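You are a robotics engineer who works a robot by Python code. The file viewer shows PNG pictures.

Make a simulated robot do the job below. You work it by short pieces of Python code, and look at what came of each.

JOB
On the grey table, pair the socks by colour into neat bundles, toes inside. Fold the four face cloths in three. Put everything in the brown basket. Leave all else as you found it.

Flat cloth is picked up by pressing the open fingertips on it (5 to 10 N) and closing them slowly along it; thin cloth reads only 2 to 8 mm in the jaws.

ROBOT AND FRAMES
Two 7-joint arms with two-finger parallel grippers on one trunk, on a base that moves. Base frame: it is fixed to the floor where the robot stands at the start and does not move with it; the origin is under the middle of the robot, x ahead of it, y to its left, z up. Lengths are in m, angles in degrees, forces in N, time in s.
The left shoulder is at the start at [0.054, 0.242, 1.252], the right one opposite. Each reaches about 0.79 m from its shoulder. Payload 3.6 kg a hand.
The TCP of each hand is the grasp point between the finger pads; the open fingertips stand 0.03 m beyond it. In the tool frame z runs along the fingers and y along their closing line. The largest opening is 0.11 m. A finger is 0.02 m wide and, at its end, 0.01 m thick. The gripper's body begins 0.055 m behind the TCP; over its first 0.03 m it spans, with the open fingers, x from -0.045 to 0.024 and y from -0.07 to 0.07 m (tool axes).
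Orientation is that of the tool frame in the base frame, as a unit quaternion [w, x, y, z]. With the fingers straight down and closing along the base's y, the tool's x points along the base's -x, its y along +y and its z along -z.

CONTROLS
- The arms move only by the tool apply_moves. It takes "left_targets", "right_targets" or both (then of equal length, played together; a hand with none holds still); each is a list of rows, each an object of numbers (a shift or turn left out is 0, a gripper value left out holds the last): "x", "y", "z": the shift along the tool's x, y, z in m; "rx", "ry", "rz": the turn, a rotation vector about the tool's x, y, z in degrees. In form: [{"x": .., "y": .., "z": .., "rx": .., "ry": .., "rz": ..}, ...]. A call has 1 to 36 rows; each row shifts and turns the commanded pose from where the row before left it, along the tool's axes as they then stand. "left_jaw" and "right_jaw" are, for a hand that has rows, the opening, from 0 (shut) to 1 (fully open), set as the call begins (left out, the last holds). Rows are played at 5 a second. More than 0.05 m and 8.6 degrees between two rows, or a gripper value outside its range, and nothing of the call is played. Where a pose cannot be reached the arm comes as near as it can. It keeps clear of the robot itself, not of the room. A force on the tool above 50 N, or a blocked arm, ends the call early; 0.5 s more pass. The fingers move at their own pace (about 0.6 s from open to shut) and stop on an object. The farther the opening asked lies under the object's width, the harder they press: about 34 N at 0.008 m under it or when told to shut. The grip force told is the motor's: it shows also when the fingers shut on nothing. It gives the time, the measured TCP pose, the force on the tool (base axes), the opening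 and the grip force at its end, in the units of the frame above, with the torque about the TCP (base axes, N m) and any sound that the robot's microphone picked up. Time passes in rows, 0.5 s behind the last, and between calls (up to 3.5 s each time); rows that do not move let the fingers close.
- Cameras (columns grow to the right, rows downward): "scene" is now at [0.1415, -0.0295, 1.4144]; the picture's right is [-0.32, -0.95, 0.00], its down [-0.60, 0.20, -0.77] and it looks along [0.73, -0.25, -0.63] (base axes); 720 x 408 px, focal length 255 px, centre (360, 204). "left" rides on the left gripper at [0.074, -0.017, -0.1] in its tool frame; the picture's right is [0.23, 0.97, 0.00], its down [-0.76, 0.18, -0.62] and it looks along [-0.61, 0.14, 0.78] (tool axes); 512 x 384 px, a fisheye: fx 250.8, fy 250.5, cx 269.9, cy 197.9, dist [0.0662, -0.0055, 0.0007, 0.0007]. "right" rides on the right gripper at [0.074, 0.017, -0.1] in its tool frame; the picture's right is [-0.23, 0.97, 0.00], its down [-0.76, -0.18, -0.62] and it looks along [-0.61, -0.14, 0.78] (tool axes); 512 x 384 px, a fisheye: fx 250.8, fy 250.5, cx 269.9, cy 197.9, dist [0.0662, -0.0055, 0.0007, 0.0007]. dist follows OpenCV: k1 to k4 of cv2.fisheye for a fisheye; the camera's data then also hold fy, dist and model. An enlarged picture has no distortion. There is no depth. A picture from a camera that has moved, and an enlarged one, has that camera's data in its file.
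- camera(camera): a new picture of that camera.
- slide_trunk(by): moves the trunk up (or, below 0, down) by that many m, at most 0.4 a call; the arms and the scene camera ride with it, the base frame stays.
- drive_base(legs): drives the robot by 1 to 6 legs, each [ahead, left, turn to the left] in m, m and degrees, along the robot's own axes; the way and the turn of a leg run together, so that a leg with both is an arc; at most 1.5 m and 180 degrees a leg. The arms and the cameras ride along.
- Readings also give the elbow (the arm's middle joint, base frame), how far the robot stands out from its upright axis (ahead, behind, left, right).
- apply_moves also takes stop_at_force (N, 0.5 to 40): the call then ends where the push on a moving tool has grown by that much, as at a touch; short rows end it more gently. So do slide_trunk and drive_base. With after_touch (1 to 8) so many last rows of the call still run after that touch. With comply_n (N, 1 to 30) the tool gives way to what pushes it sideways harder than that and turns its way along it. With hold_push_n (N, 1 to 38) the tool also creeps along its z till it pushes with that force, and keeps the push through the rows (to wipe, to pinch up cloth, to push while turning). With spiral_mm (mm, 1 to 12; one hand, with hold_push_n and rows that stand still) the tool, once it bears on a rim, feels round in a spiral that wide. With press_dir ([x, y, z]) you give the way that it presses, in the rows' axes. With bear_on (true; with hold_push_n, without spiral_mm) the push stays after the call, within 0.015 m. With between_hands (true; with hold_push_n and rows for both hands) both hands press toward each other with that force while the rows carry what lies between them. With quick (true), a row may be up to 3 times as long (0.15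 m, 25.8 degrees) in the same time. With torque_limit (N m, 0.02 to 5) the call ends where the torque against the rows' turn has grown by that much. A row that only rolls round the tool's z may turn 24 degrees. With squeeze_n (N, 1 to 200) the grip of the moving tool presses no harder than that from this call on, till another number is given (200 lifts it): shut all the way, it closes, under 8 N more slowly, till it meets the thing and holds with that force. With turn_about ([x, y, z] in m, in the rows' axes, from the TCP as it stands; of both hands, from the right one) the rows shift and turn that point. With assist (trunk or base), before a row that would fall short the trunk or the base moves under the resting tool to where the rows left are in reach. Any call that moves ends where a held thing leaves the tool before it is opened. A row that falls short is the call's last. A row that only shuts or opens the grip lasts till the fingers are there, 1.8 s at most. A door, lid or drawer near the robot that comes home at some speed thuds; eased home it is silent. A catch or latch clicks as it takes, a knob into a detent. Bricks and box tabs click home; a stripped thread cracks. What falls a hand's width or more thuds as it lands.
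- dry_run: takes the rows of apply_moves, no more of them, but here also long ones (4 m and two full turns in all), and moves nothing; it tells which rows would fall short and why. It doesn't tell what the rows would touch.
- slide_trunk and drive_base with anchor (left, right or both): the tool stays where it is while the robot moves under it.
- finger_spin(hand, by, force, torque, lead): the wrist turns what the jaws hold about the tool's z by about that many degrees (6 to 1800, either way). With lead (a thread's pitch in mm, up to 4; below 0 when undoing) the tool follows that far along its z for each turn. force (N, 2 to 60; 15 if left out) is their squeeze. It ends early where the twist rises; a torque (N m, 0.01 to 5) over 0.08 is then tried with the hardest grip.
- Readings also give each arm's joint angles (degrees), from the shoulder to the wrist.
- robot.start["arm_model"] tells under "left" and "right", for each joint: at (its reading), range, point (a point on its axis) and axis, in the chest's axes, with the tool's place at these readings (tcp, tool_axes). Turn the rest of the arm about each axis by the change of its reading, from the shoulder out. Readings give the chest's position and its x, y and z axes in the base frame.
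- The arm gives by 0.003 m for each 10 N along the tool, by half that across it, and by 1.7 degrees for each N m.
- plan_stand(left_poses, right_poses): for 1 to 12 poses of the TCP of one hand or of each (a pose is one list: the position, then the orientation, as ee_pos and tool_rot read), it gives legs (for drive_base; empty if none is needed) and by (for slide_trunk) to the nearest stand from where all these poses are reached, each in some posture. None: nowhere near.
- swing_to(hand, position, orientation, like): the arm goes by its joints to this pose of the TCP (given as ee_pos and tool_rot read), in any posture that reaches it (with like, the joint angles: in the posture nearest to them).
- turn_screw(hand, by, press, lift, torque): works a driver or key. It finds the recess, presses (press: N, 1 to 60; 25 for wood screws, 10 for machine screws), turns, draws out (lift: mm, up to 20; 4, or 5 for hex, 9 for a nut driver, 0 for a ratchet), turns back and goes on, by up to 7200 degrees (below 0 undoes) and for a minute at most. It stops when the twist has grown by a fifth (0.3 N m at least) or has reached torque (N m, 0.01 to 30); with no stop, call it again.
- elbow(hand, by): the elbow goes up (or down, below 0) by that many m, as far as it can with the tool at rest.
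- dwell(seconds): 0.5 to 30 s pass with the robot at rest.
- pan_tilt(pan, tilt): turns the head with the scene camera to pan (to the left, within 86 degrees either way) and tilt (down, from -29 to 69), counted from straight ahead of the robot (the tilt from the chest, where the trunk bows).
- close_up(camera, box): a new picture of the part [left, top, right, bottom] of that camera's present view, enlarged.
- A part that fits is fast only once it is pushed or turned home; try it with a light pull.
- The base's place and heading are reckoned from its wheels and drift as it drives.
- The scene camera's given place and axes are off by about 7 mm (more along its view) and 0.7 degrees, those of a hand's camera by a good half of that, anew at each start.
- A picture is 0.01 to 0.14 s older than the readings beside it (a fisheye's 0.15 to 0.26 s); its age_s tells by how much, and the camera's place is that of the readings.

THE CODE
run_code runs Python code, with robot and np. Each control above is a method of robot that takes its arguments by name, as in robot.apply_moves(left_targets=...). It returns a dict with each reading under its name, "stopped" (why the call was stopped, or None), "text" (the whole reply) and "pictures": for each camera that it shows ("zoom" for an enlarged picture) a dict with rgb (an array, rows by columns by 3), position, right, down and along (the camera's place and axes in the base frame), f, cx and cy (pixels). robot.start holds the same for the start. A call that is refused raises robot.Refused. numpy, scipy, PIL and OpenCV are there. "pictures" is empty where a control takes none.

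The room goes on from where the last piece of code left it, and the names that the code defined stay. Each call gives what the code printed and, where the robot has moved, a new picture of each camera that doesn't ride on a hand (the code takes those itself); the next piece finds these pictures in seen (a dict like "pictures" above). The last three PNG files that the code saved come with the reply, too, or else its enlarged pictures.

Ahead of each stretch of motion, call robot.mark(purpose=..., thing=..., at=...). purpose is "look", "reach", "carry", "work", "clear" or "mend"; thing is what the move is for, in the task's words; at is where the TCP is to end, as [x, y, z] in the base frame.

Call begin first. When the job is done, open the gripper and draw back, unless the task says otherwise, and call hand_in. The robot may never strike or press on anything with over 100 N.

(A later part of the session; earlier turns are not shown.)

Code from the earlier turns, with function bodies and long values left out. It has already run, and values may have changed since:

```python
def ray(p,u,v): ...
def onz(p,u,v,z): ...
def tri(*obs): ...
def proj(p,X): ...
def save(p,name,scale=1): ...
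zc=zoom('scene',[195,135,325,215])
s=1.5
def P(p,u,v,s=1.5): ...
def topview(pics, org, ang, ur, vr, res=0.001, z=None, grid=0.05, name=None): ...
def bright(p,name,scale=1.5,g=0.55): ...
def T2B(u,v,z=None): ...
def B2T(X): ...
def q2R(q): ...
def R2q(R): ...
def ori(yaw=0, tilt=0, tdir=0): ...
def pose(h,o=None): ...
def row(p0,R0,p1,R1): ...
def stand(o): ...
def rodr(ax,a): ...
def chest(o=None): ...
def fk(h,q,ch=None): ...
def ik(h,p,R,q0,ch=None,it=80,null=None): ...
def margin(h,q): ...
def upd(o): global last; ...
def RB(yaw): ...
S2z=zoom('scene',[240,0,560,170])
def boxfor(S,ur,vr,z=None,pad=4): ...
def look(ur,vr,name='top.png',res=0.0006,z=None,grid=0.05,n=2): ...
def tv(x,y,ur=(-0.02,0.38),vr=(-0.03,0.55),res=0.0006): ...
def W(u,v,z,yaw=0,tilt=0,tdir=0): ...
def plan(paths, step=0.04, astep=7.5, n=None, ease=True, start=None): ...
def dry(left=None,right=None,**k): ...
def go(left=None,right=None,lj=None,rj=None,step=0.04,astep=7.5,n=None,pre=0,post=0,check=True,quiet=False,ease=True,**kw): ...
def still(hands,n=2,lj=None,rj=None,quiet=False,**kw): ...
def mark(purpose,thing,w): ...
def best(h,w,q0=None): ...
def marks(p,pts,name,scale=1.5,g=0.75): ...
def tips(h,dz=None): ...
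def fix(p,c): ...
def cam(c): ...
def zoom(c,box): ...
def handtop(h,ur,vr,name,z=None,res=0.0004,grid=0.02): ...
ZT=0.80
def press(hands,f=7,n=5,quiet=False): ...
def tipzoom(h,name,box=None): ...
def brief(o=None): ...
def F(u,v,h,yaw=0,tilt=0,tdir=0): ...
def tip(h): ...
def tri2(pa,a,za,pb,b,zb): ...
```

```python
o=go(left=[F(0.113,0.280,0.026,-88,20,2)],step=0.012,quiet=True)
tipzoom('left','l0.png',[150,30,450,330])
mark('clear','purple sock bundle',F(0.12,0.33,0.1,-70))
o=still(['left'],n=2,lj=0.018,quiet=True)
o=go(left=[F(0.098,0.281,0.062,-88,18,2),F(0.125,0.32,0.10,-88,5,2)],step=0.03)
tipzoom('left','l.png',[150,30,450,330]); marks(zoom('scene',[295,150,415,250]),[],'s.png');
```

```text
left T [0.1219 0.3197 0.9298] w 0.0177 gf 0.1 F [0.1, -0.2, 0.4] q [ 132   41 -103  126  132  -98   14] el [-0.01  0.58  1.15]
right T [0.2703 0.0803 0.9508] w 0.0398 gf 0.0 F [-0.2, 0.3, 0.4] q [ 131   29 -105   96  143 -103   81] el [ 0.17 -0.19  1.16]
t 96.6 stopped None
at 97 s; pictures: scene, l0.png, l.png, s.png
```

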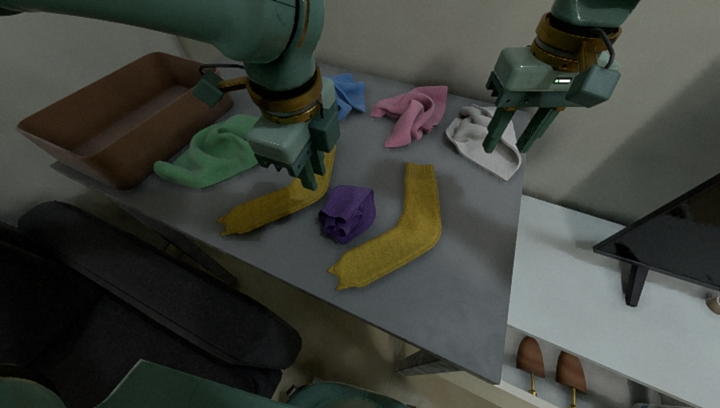

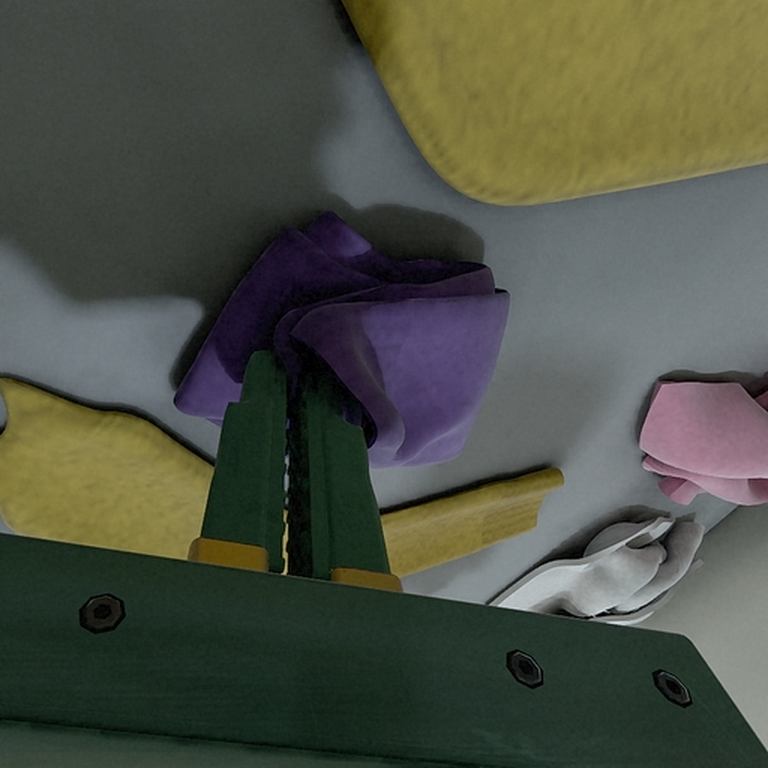

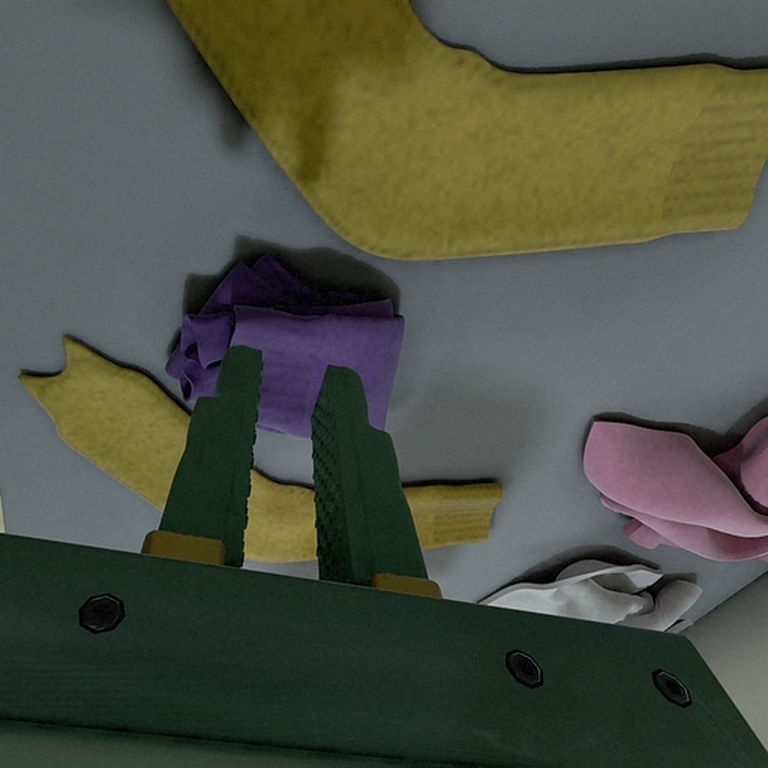

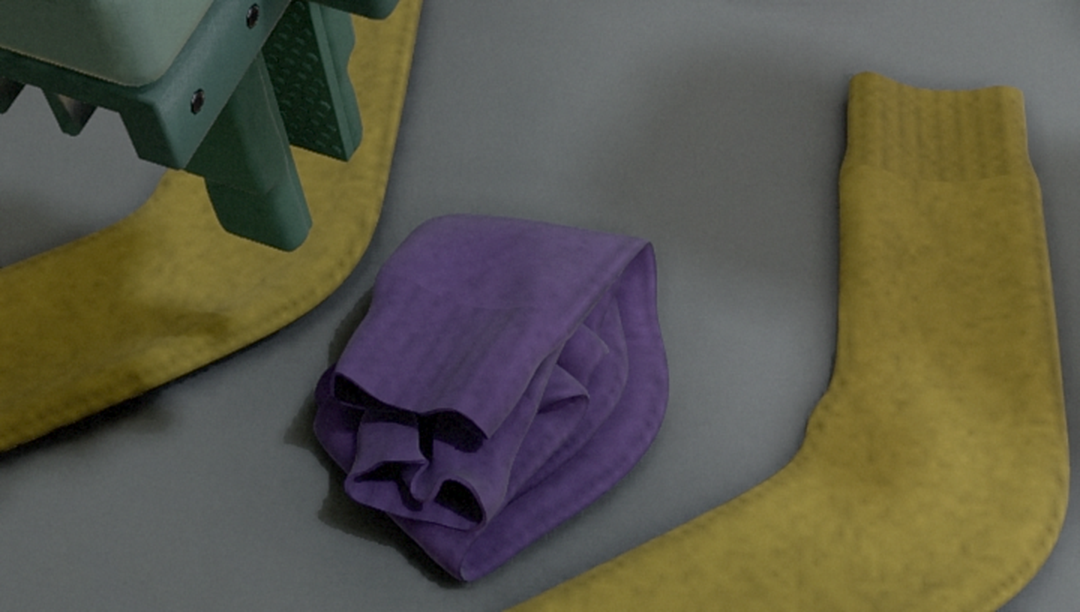

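```python
zb1=zoom('scene',[5,40,255,200]); marks(zb1,[],'a.png',g=0.6)
marks(S2z,[],'b.png',g=0.6)
_=look((0.05,0.27),(0.16,0.40),res=0.0004,z=0.815,grid=0.02,n=1)
```

```text
at 97 s; pictures: a.png, b.png, top.png
```

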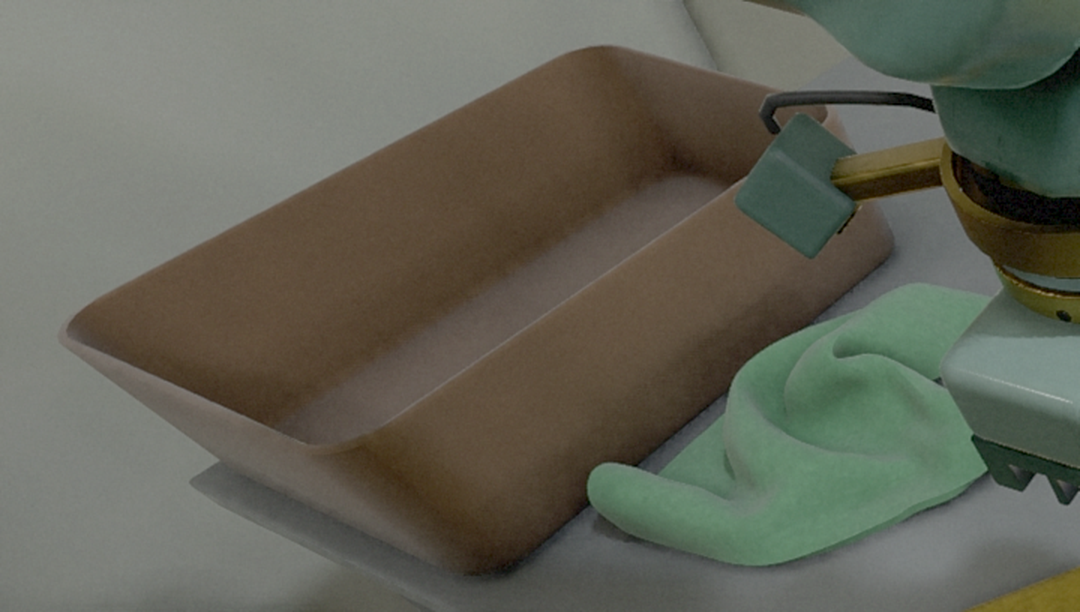

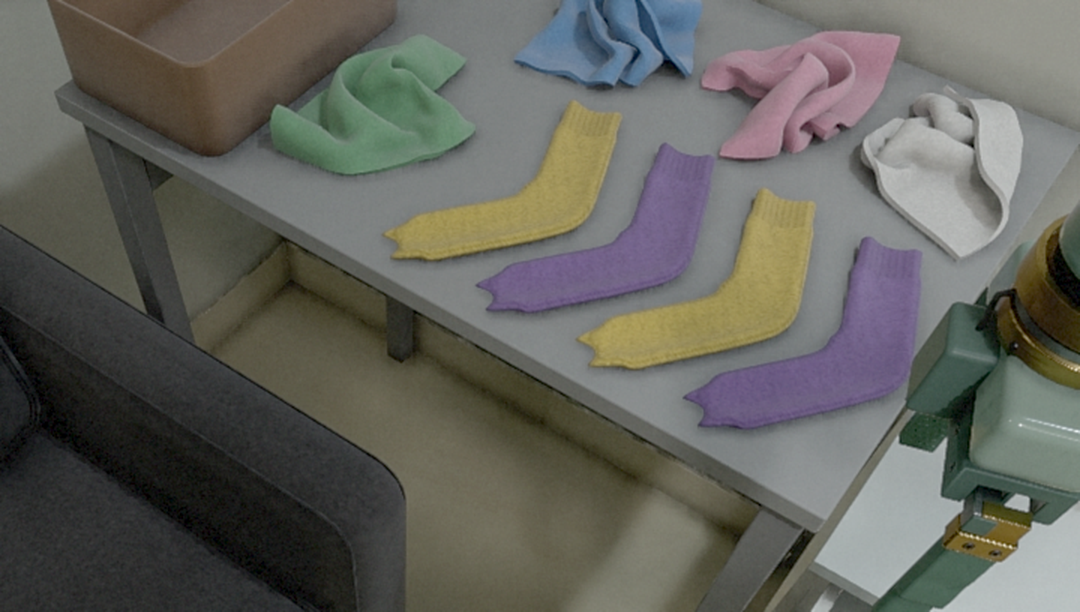

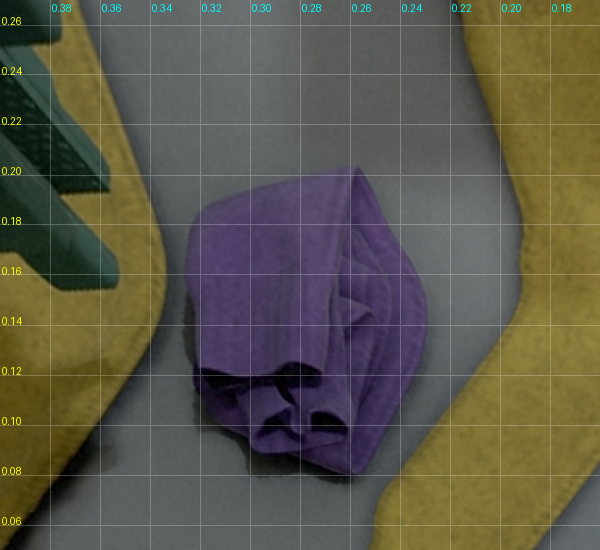

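```python
for hh in (0.09,0.10,0.11):
    print('h',hh)
    for n,uv in dict(nearR=(315,455),nearL=(60,338),farL=(600,46),farR=(830,105),rightmid=(600,280),leftmid=(350,170),nearmid=(190,400),farmid=(720,75)).items():
        print('  ',n,B2T(onz(zb1,uv[0]/s,uv[1]/s,ZT+hh))[:2],end='')
    print()
    print('  start view',[B2T(onz(S2z,u/s,v/s,ZT+hh))[:2] for u,v in [(190,66),(120,35),(260,25)]],[B2T(onz(zc,u/s,v/s,ZT+hh))[:2] for u,v in [(255,443),(640,128),(375,84),(450,300),(250,140)]])
for n,uv in dict(nearR=(480,575),rightmid=(700,412),farR=(893,248),nearmid=(330,520),nearL=(222,462),infarL=(680,172),inleft=(480,290),tablecorner=(190,483)).items(): print(n,B2T(onz(zb1,uv[0]/s,uv[1]/s,ZT)))
print(tri(P(zb1,315,455),P(S2z,190,66),P(zc,255,443)), B2T(tri(P(zb1,600,46),P(zc,375,84))[0]))
```

```text
h 0.09
   nearR [0.0096 0.6879]   nearL [0.0091 0.8709]   farL [0.3193 0.8798]   farR [0.3237 0.6953]   rightmid [0.146  0.6786]   leftmid [0.1592 0.8857]   nearmid [0.0085 0.7714]   farmid [0.3233 0.782 ]
  start view [array([0.0137, 0.6965]), array([0.0084, 0.7813]), array([0.1001, 0.6869])] [array([0.0128, 0.6905]), array([0.3252, 0.697 ]), array([0.3222, 0.876 ]), array([0.14  , 0.6836]), array([0.2427, 0.8963])]
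h 0.1
   nearR [0.0069 0.6699]   nearL [0.0064 0.8468]   farL [0.306  0.8553]   farR [0.3103 0.677 ]   rightmid [0.1387 0.661 ]   leftmid [0.1514 0.861 ]   nearmid [0.0058 0.7506]   farmid [0.3099 0.7608]
  start view [array([0.0025, 0.6828]), array([-0.0028,  0.7659]), array([0.087 , 0.6734])] [array([0.003 , 0.6777]), array([0.3094, 0.6841]), array([0.3065, 0.8596]), array([0.1278, 0.6709]), array([0.2285, 0.8795])]
h 0.11
   nearR [0.0041 0.6519]   nearL [0.0037 0.8226]   farL [0.2928 0.8309]   farR [0.2969 0.6588]   rightmid [0.1313 0.6433]   leftmid [0.1435 0.8364]   nearmid [0.0031 0.7298]   farmid [0.2966 0.7397]
  start view [array([-0.0088,  0.6692]), array([-0.014 ,  0.7505]), array([0.074, 0.66 ])] [array([-0.0068,  0.6649]), array([0.2937, 0.6711]), array([0.2908, 0.8433]), array([0.1156, 0.6582]), array([0.2143, 0.8628])]
nearR [0.0147 0.6919 0.8   ]
rightmid [0.1483 0.6836 0.8   ]
farR [0.3182 0.6898 0.8   ]
nearmid [0.007  0.7958 0.8   ]
nearL [0.0096 0.8906 0.8   ]
infarL [0.3266 0.8903 0.8   ]
inleft [0.173  0.8983 0.8   ]
tablecorner [-0.0074  0.89    0.8   ]
(array([0.9541, 0.1946, 0.8914]), [0.0023, 0.0029, 0.0015]) [0.3112 0.8646 0.8966]
at 97 s; pictures: none, as the robot has not moved
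```

```python
dry(left=[F(0.145,0.274,0.06,-8),F(0.145,0.274,0.003,-8),F(0.145,0.35,0.15,-8),F(0.19,0.838,0.15,-3,15,50),F(0.19,0.838,0.012,-3,15,50)])
mark('reach','purple sock bundle',F(0.145,0.274,0.003,-8))
o=go(left=[F(0.143,0.276,0.068,-20),F(0.145,0.274,0.05,-8)],lj=0.10,astep=8.2,quiet=True)
marks(cam('left'),tips('left',ZT),'l0.png')
o=go(left=[F(0.145,0.274,0.0035,-8)],step=0.02)
marks(cam('left'),[],'l.png');
```

```text
DRY: every row is in reach
left T [0.1453 0.2738 0.8337] w 0.1003 gf 0.1 F [-0.1, 0.1, 0.1] q [ 131   24 -122  117  122  -73   86] el [0.04 0.51 1.16]
right T [0.2704 0.0803 0.9508] w 0.0398 gf 0.1 F [-0.2, -0.3, 0.6] q [ 131   29 -105   96  143 -103   81] el [ 0.17 -0.19  1.16]
t 100.4 stopped None
at 100 s; pictures: scene, l0.png, l.png
```

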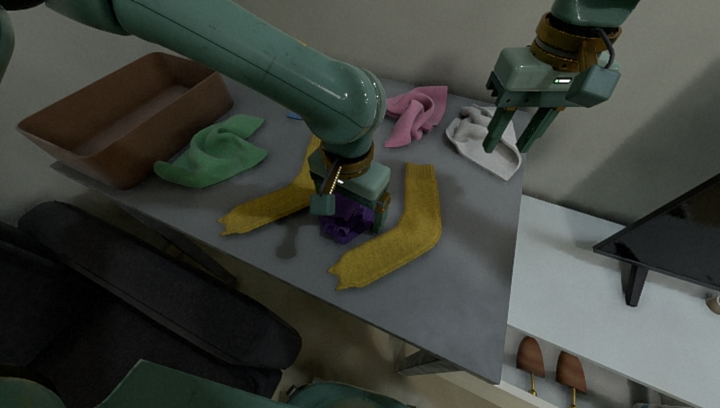

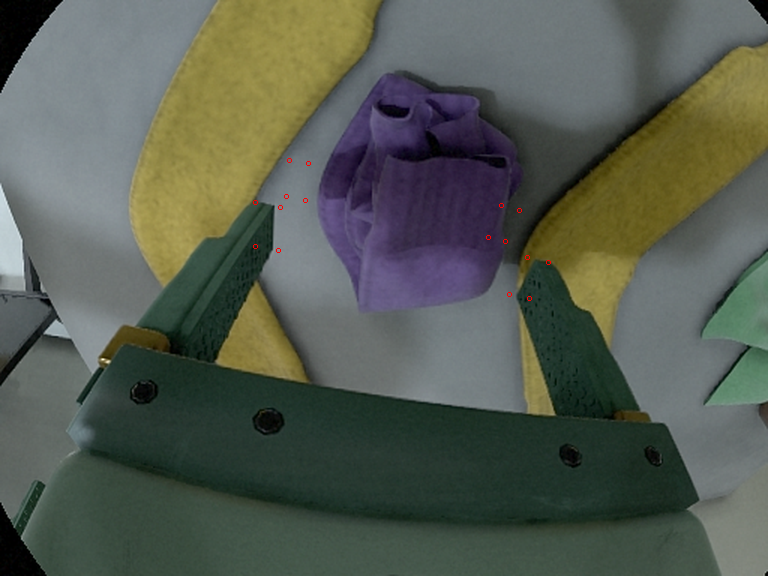

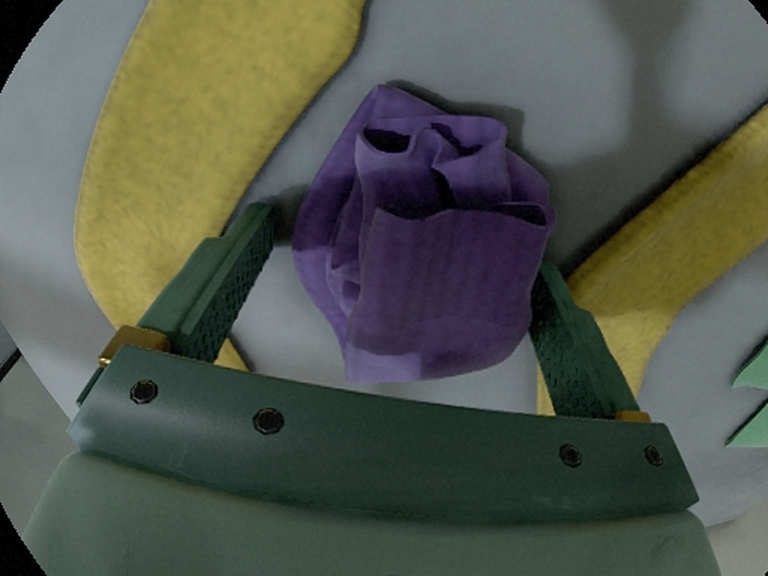

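```python
o=go(left=[F(0.145,0.275,0.0015,-8)],quiet=True)
o=still(['left'],n=4,lj=0.036,squeeze_n=7)
marks(cam('left'),[],'l0.png'); marks(zoom('scene',[295,150,415,250]),[],'s.png');
```

```text
left T [0.1453 0.2748 0.8321] w 0.035 gf 0.5 F [0.8, -0.1, 2.1] q [ 131   24 -122  117  121  -73   86] el [0.04 0.51 1.15]
right T [0.2704 0.0803 0.9507] w 0.0398 gf 0.0 F [-0.5, -0.2, 0.6] q [ 131   29 -105   96  143 -103   81] el [ 0.17 -0.19  1.16]
t 106.2 stopped None
at 107 s; pictures: scene, l0.png, s.png
```

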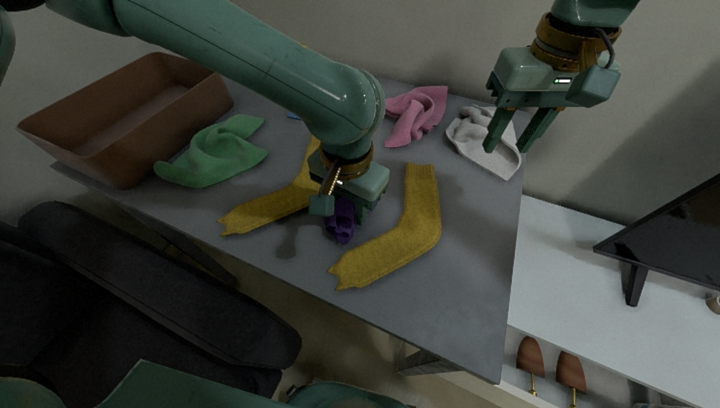

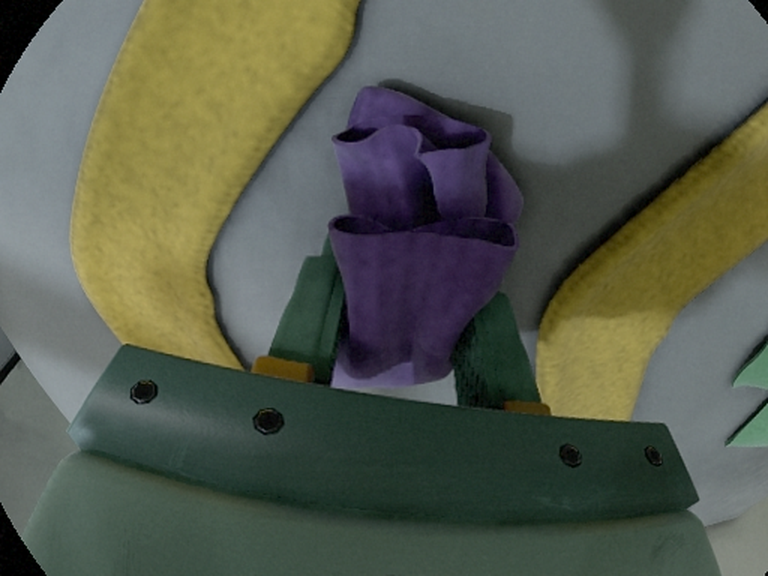

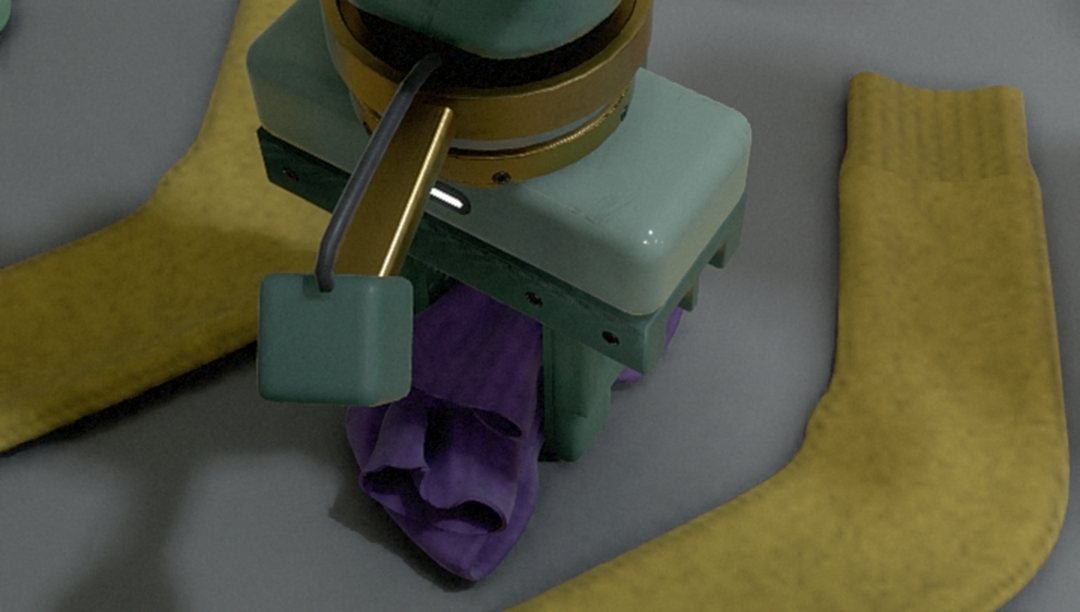

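```python
o=still(['left'],n=2,lj=0.027,squeeze_n=7,quiet=True)
mark('carry','purple sock bundle',F(0.19,0.838,0.012,-3,15,50))
o=go(left=[F(0.145,0.277,0.04,-8),F(0.147,0.31,0.10,-8)],step=0.025)
marks(cam('left'),[],'l0.png'); marks(zoom('scene',[255,110,415,250]),[],'s.png');
```

```text
left T [0.147  0.3106 0.9297] w 0.0258 gf 1.6 F [-0.6, 0.0, -0.6] q [ 143   32 -118  117  139  -84   79] el [-0.01  0.54  1.2 ]
right T [0.2704 0.0803 0.9507] w 0.0398 gf 0.0 F [-0.4, 0.1, 0.2] q [ 130   29 -105   96  143 -103   81] el [ 0.17 -0.19  1.16]
t 113.2 stopped None
at 114 s; pictures: scene, l0.png, s.png
```

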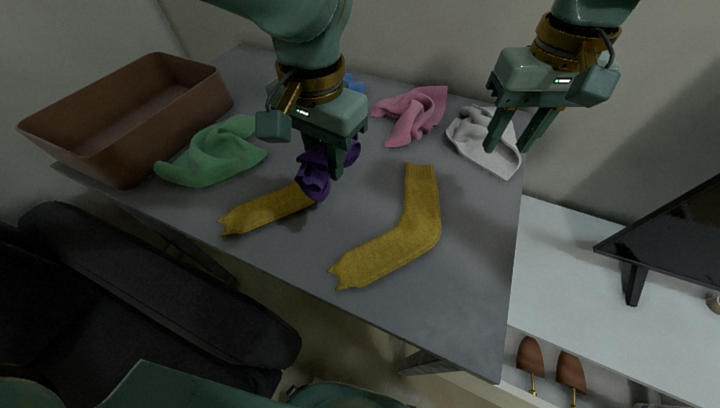

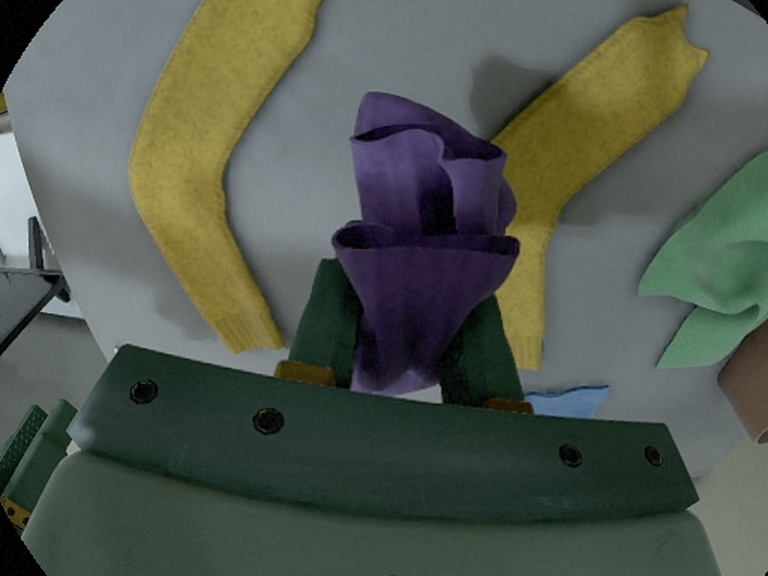

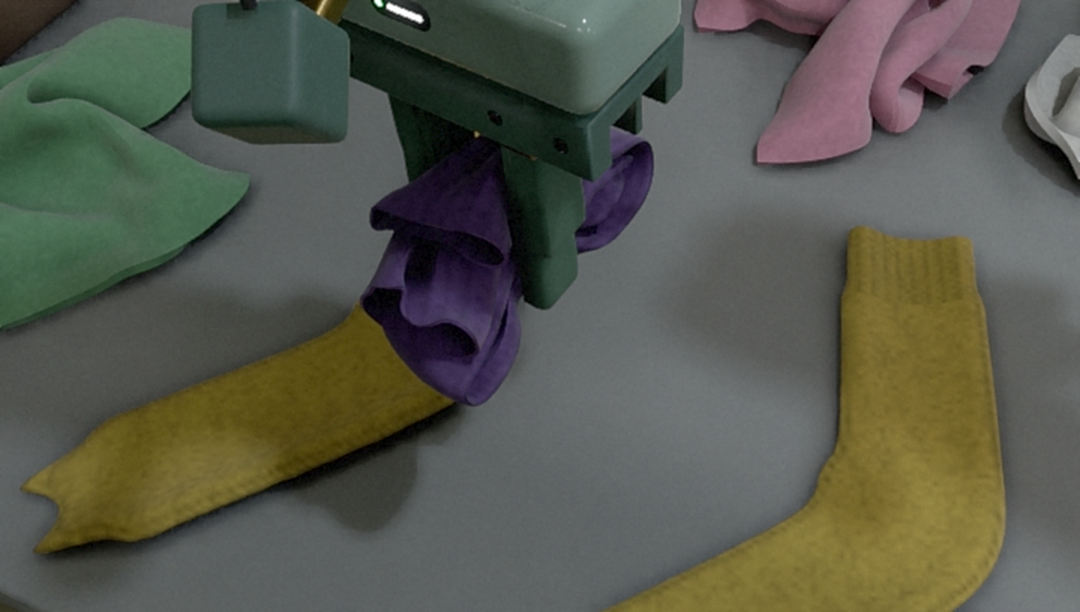

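```python
o=go(left=[F(0.155,0.48,0.14,-7,3,50),F(0.175,0.72,0.14,-4,10,50),F(0.195,0.832,0.11,-3,15,50)],step=0.045)
L=cam('left')
bx=[T2B(u,v,ZT+h) for u in np.linspace(0.005,0.325,9) for v in (0.68,0.895) for h in (0.003,0.09)]+[T2B(u,v,ZT+h) for v in np.linspace(0.68,0.895,6) for u in (0.005,0.325) for h in (0.003,0.09)]
marks(L,bx,'l.png'); marks(zoom('scene',[5,20,255,200]),bx+tips('left'),'s.png');
```

```text
left T [0.19   0.8263 0.9382] w 0.0258 gf 0.6 F [0.2, -0.2, 0.0] q [ 128   61 -112   50  122  -96    3] el [-0.09  0.65  1.1 ]
right T [0.2704 0.0805 0.9506] w 0.0398 gf 0.2 F [-0.5, 0.0, -0.2] q [ 130   29 -105   96  142 -103   81] el [ 0.17 -0.19  1.16]
t 117.4 stopped None
at 117 s; pictures: scene, l.png, s.png
```

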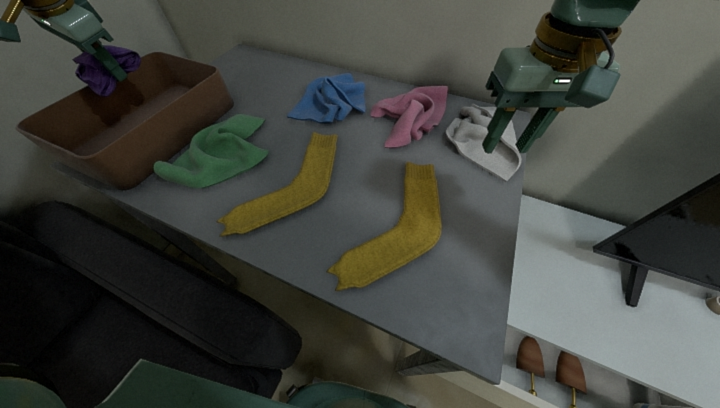

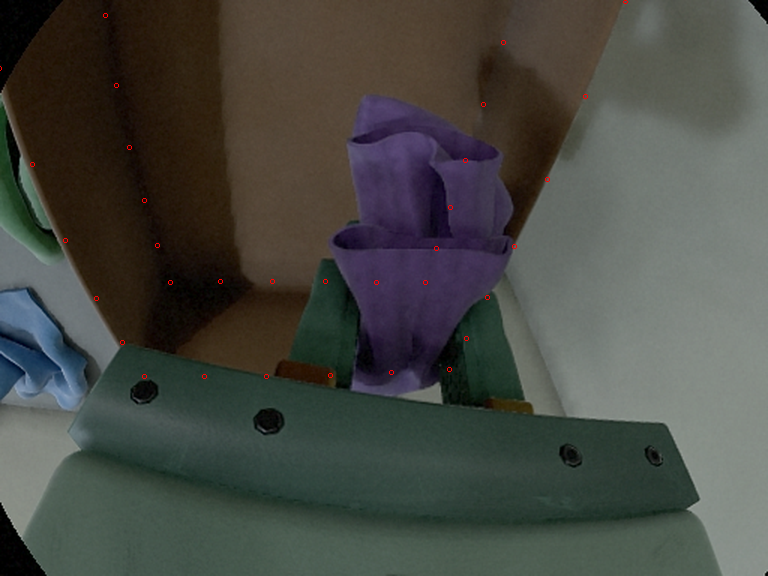

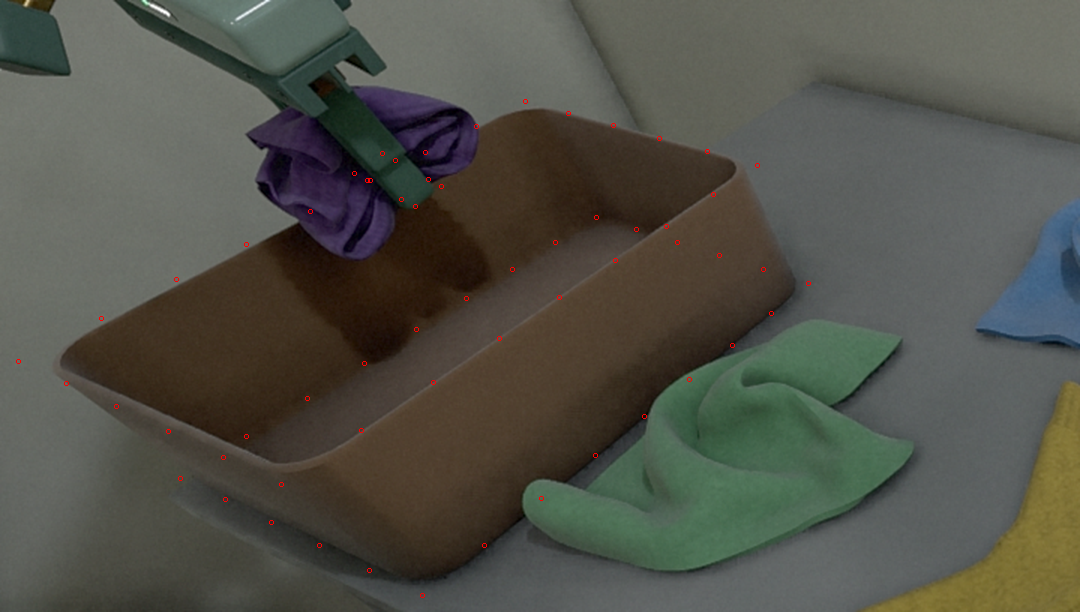

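```python
o=go(left=[F(0.21,0.838,0.05,-3,15,50),F(0.215,0.838,0.014,-3,15,50)],step=0.025)
mark('clear','purple sock bundle',F(0.19,0.81,0.13,-3,12,50))
o=still(['left'],n=3,lj=0.058,quiet=True)
o=go(left=[F(0.203,0.826,0.075,-3,15,50),F(0.185,0.79,0.135,-5,12,50)],step=0.03)
marks(cam('left'),[],'l.png'); marks(zoom('scene',[45,40,235,180]),[],'s.png',g=0.6);
```

```text
left T [0.2101 0.832  0.8429] w 0.0258 gf 0.8 F [-0.2, -0.3, 0.5] q [ 112   57 -109   42  120  -82   -5] el [-0.06  0.64  1.06]
right T [0.2705 0.0804 0.9507] w 0.0398 gf 0.1 F [-0.6, -0.3, 0.0] q [ 130   29 -105   96  142 -103   81] el [ 0.17 -0.19  1.16]
t 118.8 stopped None
left T [0.1811 0.7877 0.9624] w 0.0578 gf 0.1 F [0.1, 0.0, 0.5] q [ 133   64 -112   60  126 -106   12] el [-0.11  0.65  1.11]
right T [0.2704 0.0804 0.9503] w 0.0398 gf 0.0 F [-0.5, 0.1, 0.5] q [ 131   29 -105   96  143 -103   82] el [ 0.17 -0.19  1.16]
t 121.5 stopped None
at 122 s; pictures: scene, l.png, s.png
```

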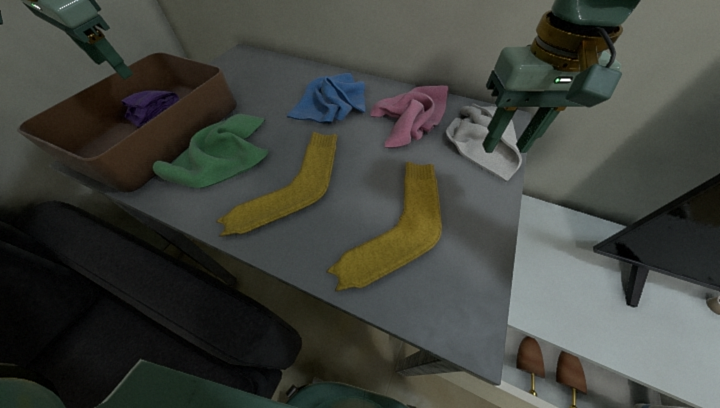

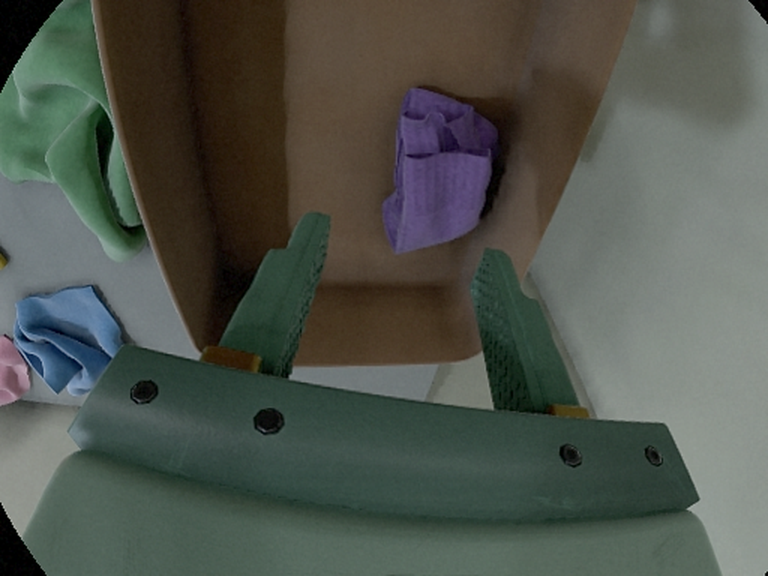

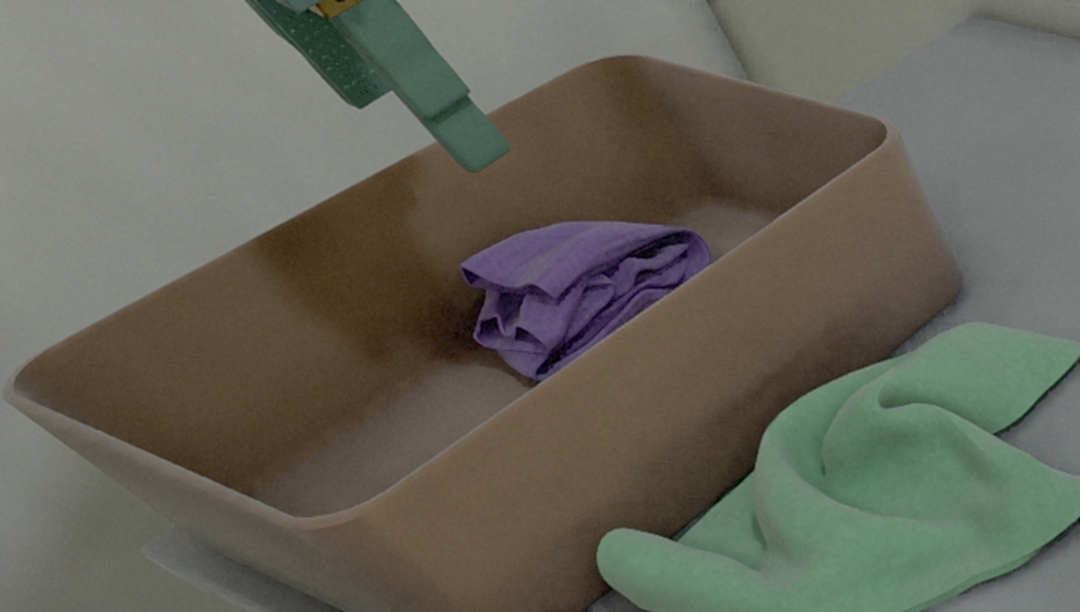

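```python
zb2=zoom('scene',[5,40,255,200]); marks(zb2,bx,'a.png',g=0.6)
_=look((-0.02,0.38),(0.08,0.55))
for t in (20,25,30,35):
    print(t,best('right',F(0.258,0.402,0.01,17,t,72)),best('right',F(0.258,0.37,0.07,17,t,72)))
dry(left=[F(0.15,0.55,0.14,-20),F(0.07,0.2175,0.04,-36),F(0.07,0.30,0.1,-36),F(0.07,0.434,0.01,-36)],right=[F(0.26,0.13,0.1,20),F(0.258,0.183,0.04,17),F(0.258,0.265,0.1,17,10,72),F(0.258,0.40,0.01,17,30,72)]);
```

```text
20 (np.float64(5.75872251503441), array([104., -17., -91.,  50., 108., -80.,  84.]), array([0.14, 0.06, 1.03])) (np.float64(13.76060366019348), array([110.,  -9., -88.,  62., 113., -87.,  91.]), array([0.17, 0.02, 1.06]))
25 (np.float64(10.472123173073363), array([102., -13., -89.,  58., 101., -75.,  86.]), array([0.16, 0.03, 1.02])) (np.float64(17.78401474499269), array([111.,  -5., -91.,  69., 110., -77.,  91.]), array([ 0.17, -0.  ,  1.07]))
30 (np.float64(14.373784275974446), array([ 99.,  -9., -87.,  65.,  94., -71.,  88.]), array([0.16, 0.01, 1.  ])) (np.float64(21.342249475606614), array([108.,  -2., -89.,  75., 103., -73.,  93.]), array([ 0.18, -0.02,  1.05]))
35 (np.float64(17.82758385628707), array([ 99.,  -5., -90.,  70.,  89., -63.,  90.]), array([ 0.17, -0.  ,  1.  ])) (np.float64(24.443593848833043), array([105.,   1., -86.,  80.,  95., -70.,  94.]), array([ 0.19, -0.04,  1.04]))
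DRY: every row is in reach
at 122 s; pictures: scene, a.png, top.png
```

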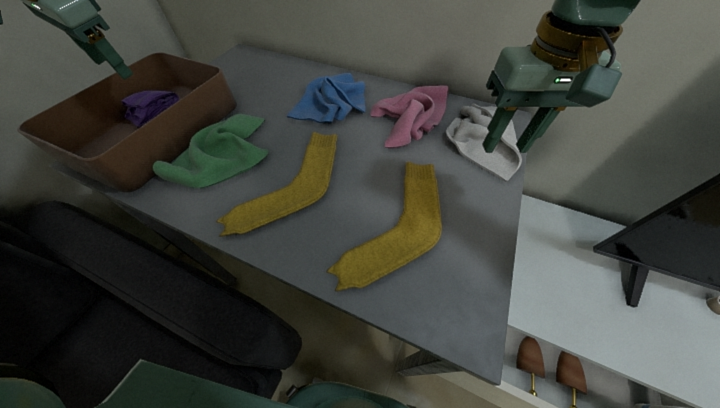

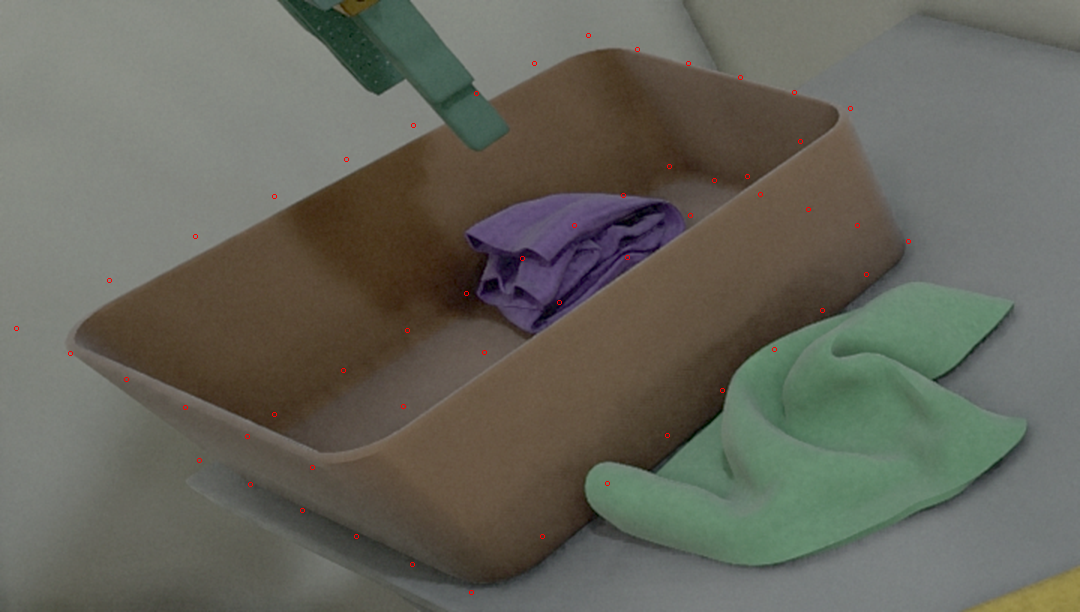

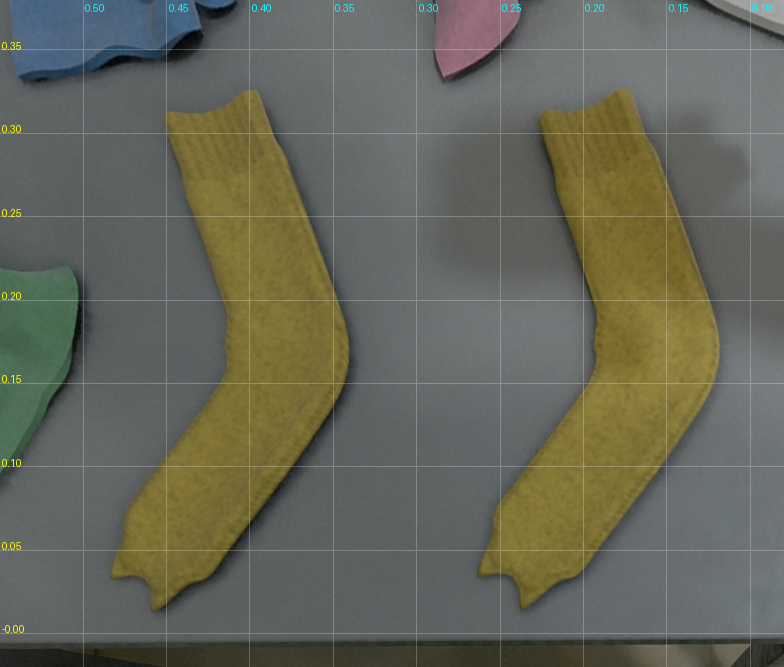

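```python
mark('reach','yellow sock',F(0.07,0.2175,0.004,-36))
o=go(left=[F(0.14,0.55,0.135,-20),F(0.08,0.27,0.08,-34),F(0.07,0.2175,0.014,-36)],right=[F(0.268,0.11,0.11,22),F(0.263,0.17,0.07,18),F(0.262,0.184,0.013,17)],lj=0.032,rj=0.032,step=[0.048,0.045,0.03],quiet=True)
press(['left','right'],f=7,n=5)
tipzoom('left','l0.png'); tipzoom('right','r0.png')
o=still(['left','right'],n=4,lj=0,rj=0,hold_push_n=7,squeeze_n=25)
```

```text
left T [0.0711 0.2168 0.8338] w 0.0316 gf 0.3 F [0.2, 0.5, 5.4] q [ 126   18 -112  129  117  -79   82] el [0.07 0.48 1.14]
right T [0.2619 0.1837 0.8316] w 0.0316 gf 0.1 F [-2.5, -0.1, 9.4] q [ 117   10 -109   85  127  -88   91] el [ 0.19 -0.09  1.09]
t 127.3 stopped None
left T [0.0707 0.2166 0.8338] w 0.0031 gf 22.7 F [-0.4, -1.5, 6.8] q [ 126   18 -112  129  116  -79   82] el [0.07 0.48 1.14]
right T [0.2615 0.1844 0.8316] w 0.0034 gf 20.3 F [-1.5, 0.4, 6.2] q [ 117   10 -109   84  128  -88   91] el [ 0.19 -0.09  1.09]
t 129.3 stopped None
at 129 s; pictures: scene, l0.png, r0.png
```

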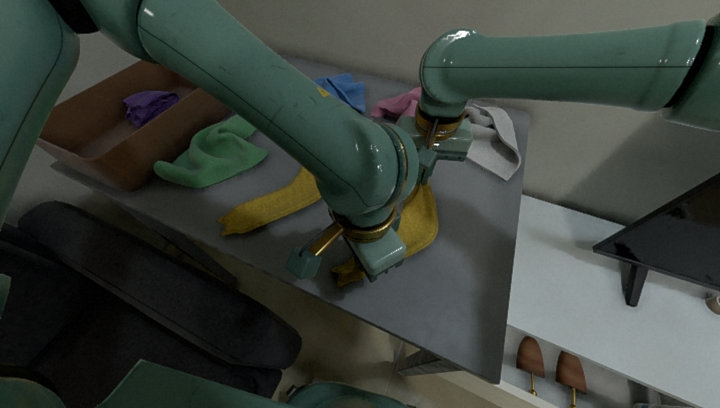

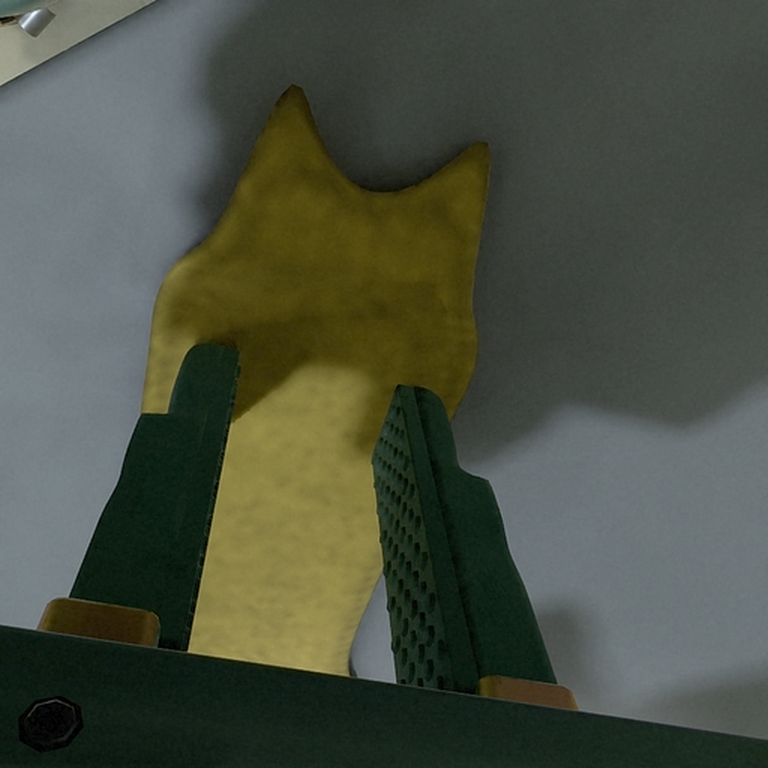

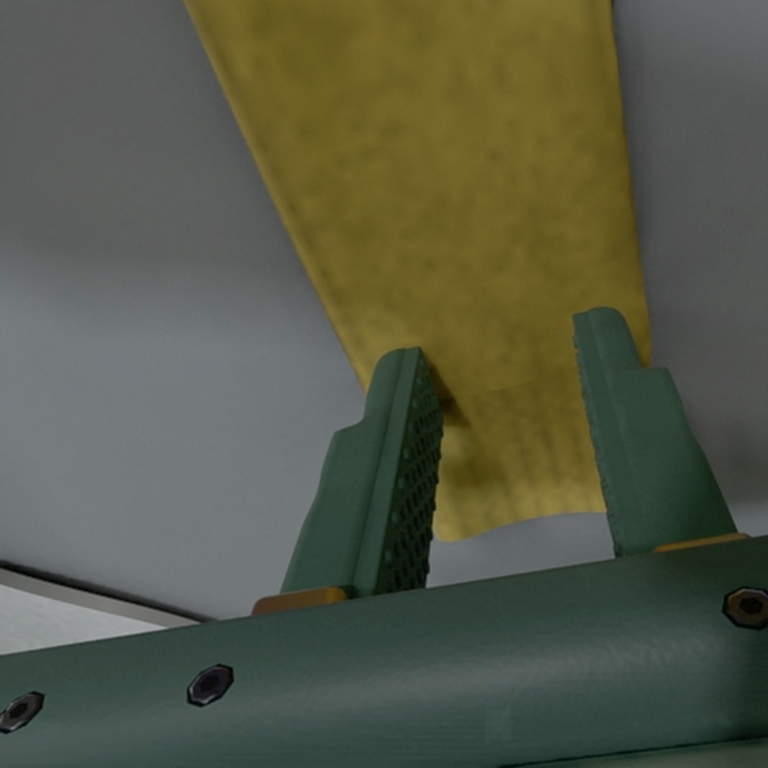

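```python
mark('carry','yellow sock',F(0.0707,0.435,0.009,-36))
lw=[(0.222,0.055),(0.27,0.095),(0.366,0.09),(0.402,0.062),(0.427,0.033),(0.435,0.010)]
tl=[0,6,20,25,27,28]
o=go(left=[F(0.0707,v,h,-36) for v,h in lw],right=[F(0.2615,v-0.0322,h-0.001,17,t,88) for (v,h),t in zip(lw,tl)],step=[0.028,0.03,0.032,0.022,0.018,0.015])
marks(cam('left'),[],'l.png'); marks(cam('right'),[],'r.png'); S=cam('scene'); marks(zoom('scene',boxfor(S,(0.0,0.34),(0.28,0.55),z=0.8)),[],'s.png');
```

```text
left T [0.0709 0.4354 0.8385] w 0.0031 gf 22.8 F [-0.1, -0.7, 0.4] q [ 126   65 -117  134  118  -94   48] el [-0.11  0.65  1.09]
right T [0.2614 0.3881 0.8363] w 0.0031 gf 20.6 F [-1.1, -0.7, 8.2] q [105 -12 -97  53 118 -66  74] el [0.16 0.03 1.04]
t 132.6 stopped None
at 133 s; pictures: scene, l.png, r.png, s.png
```

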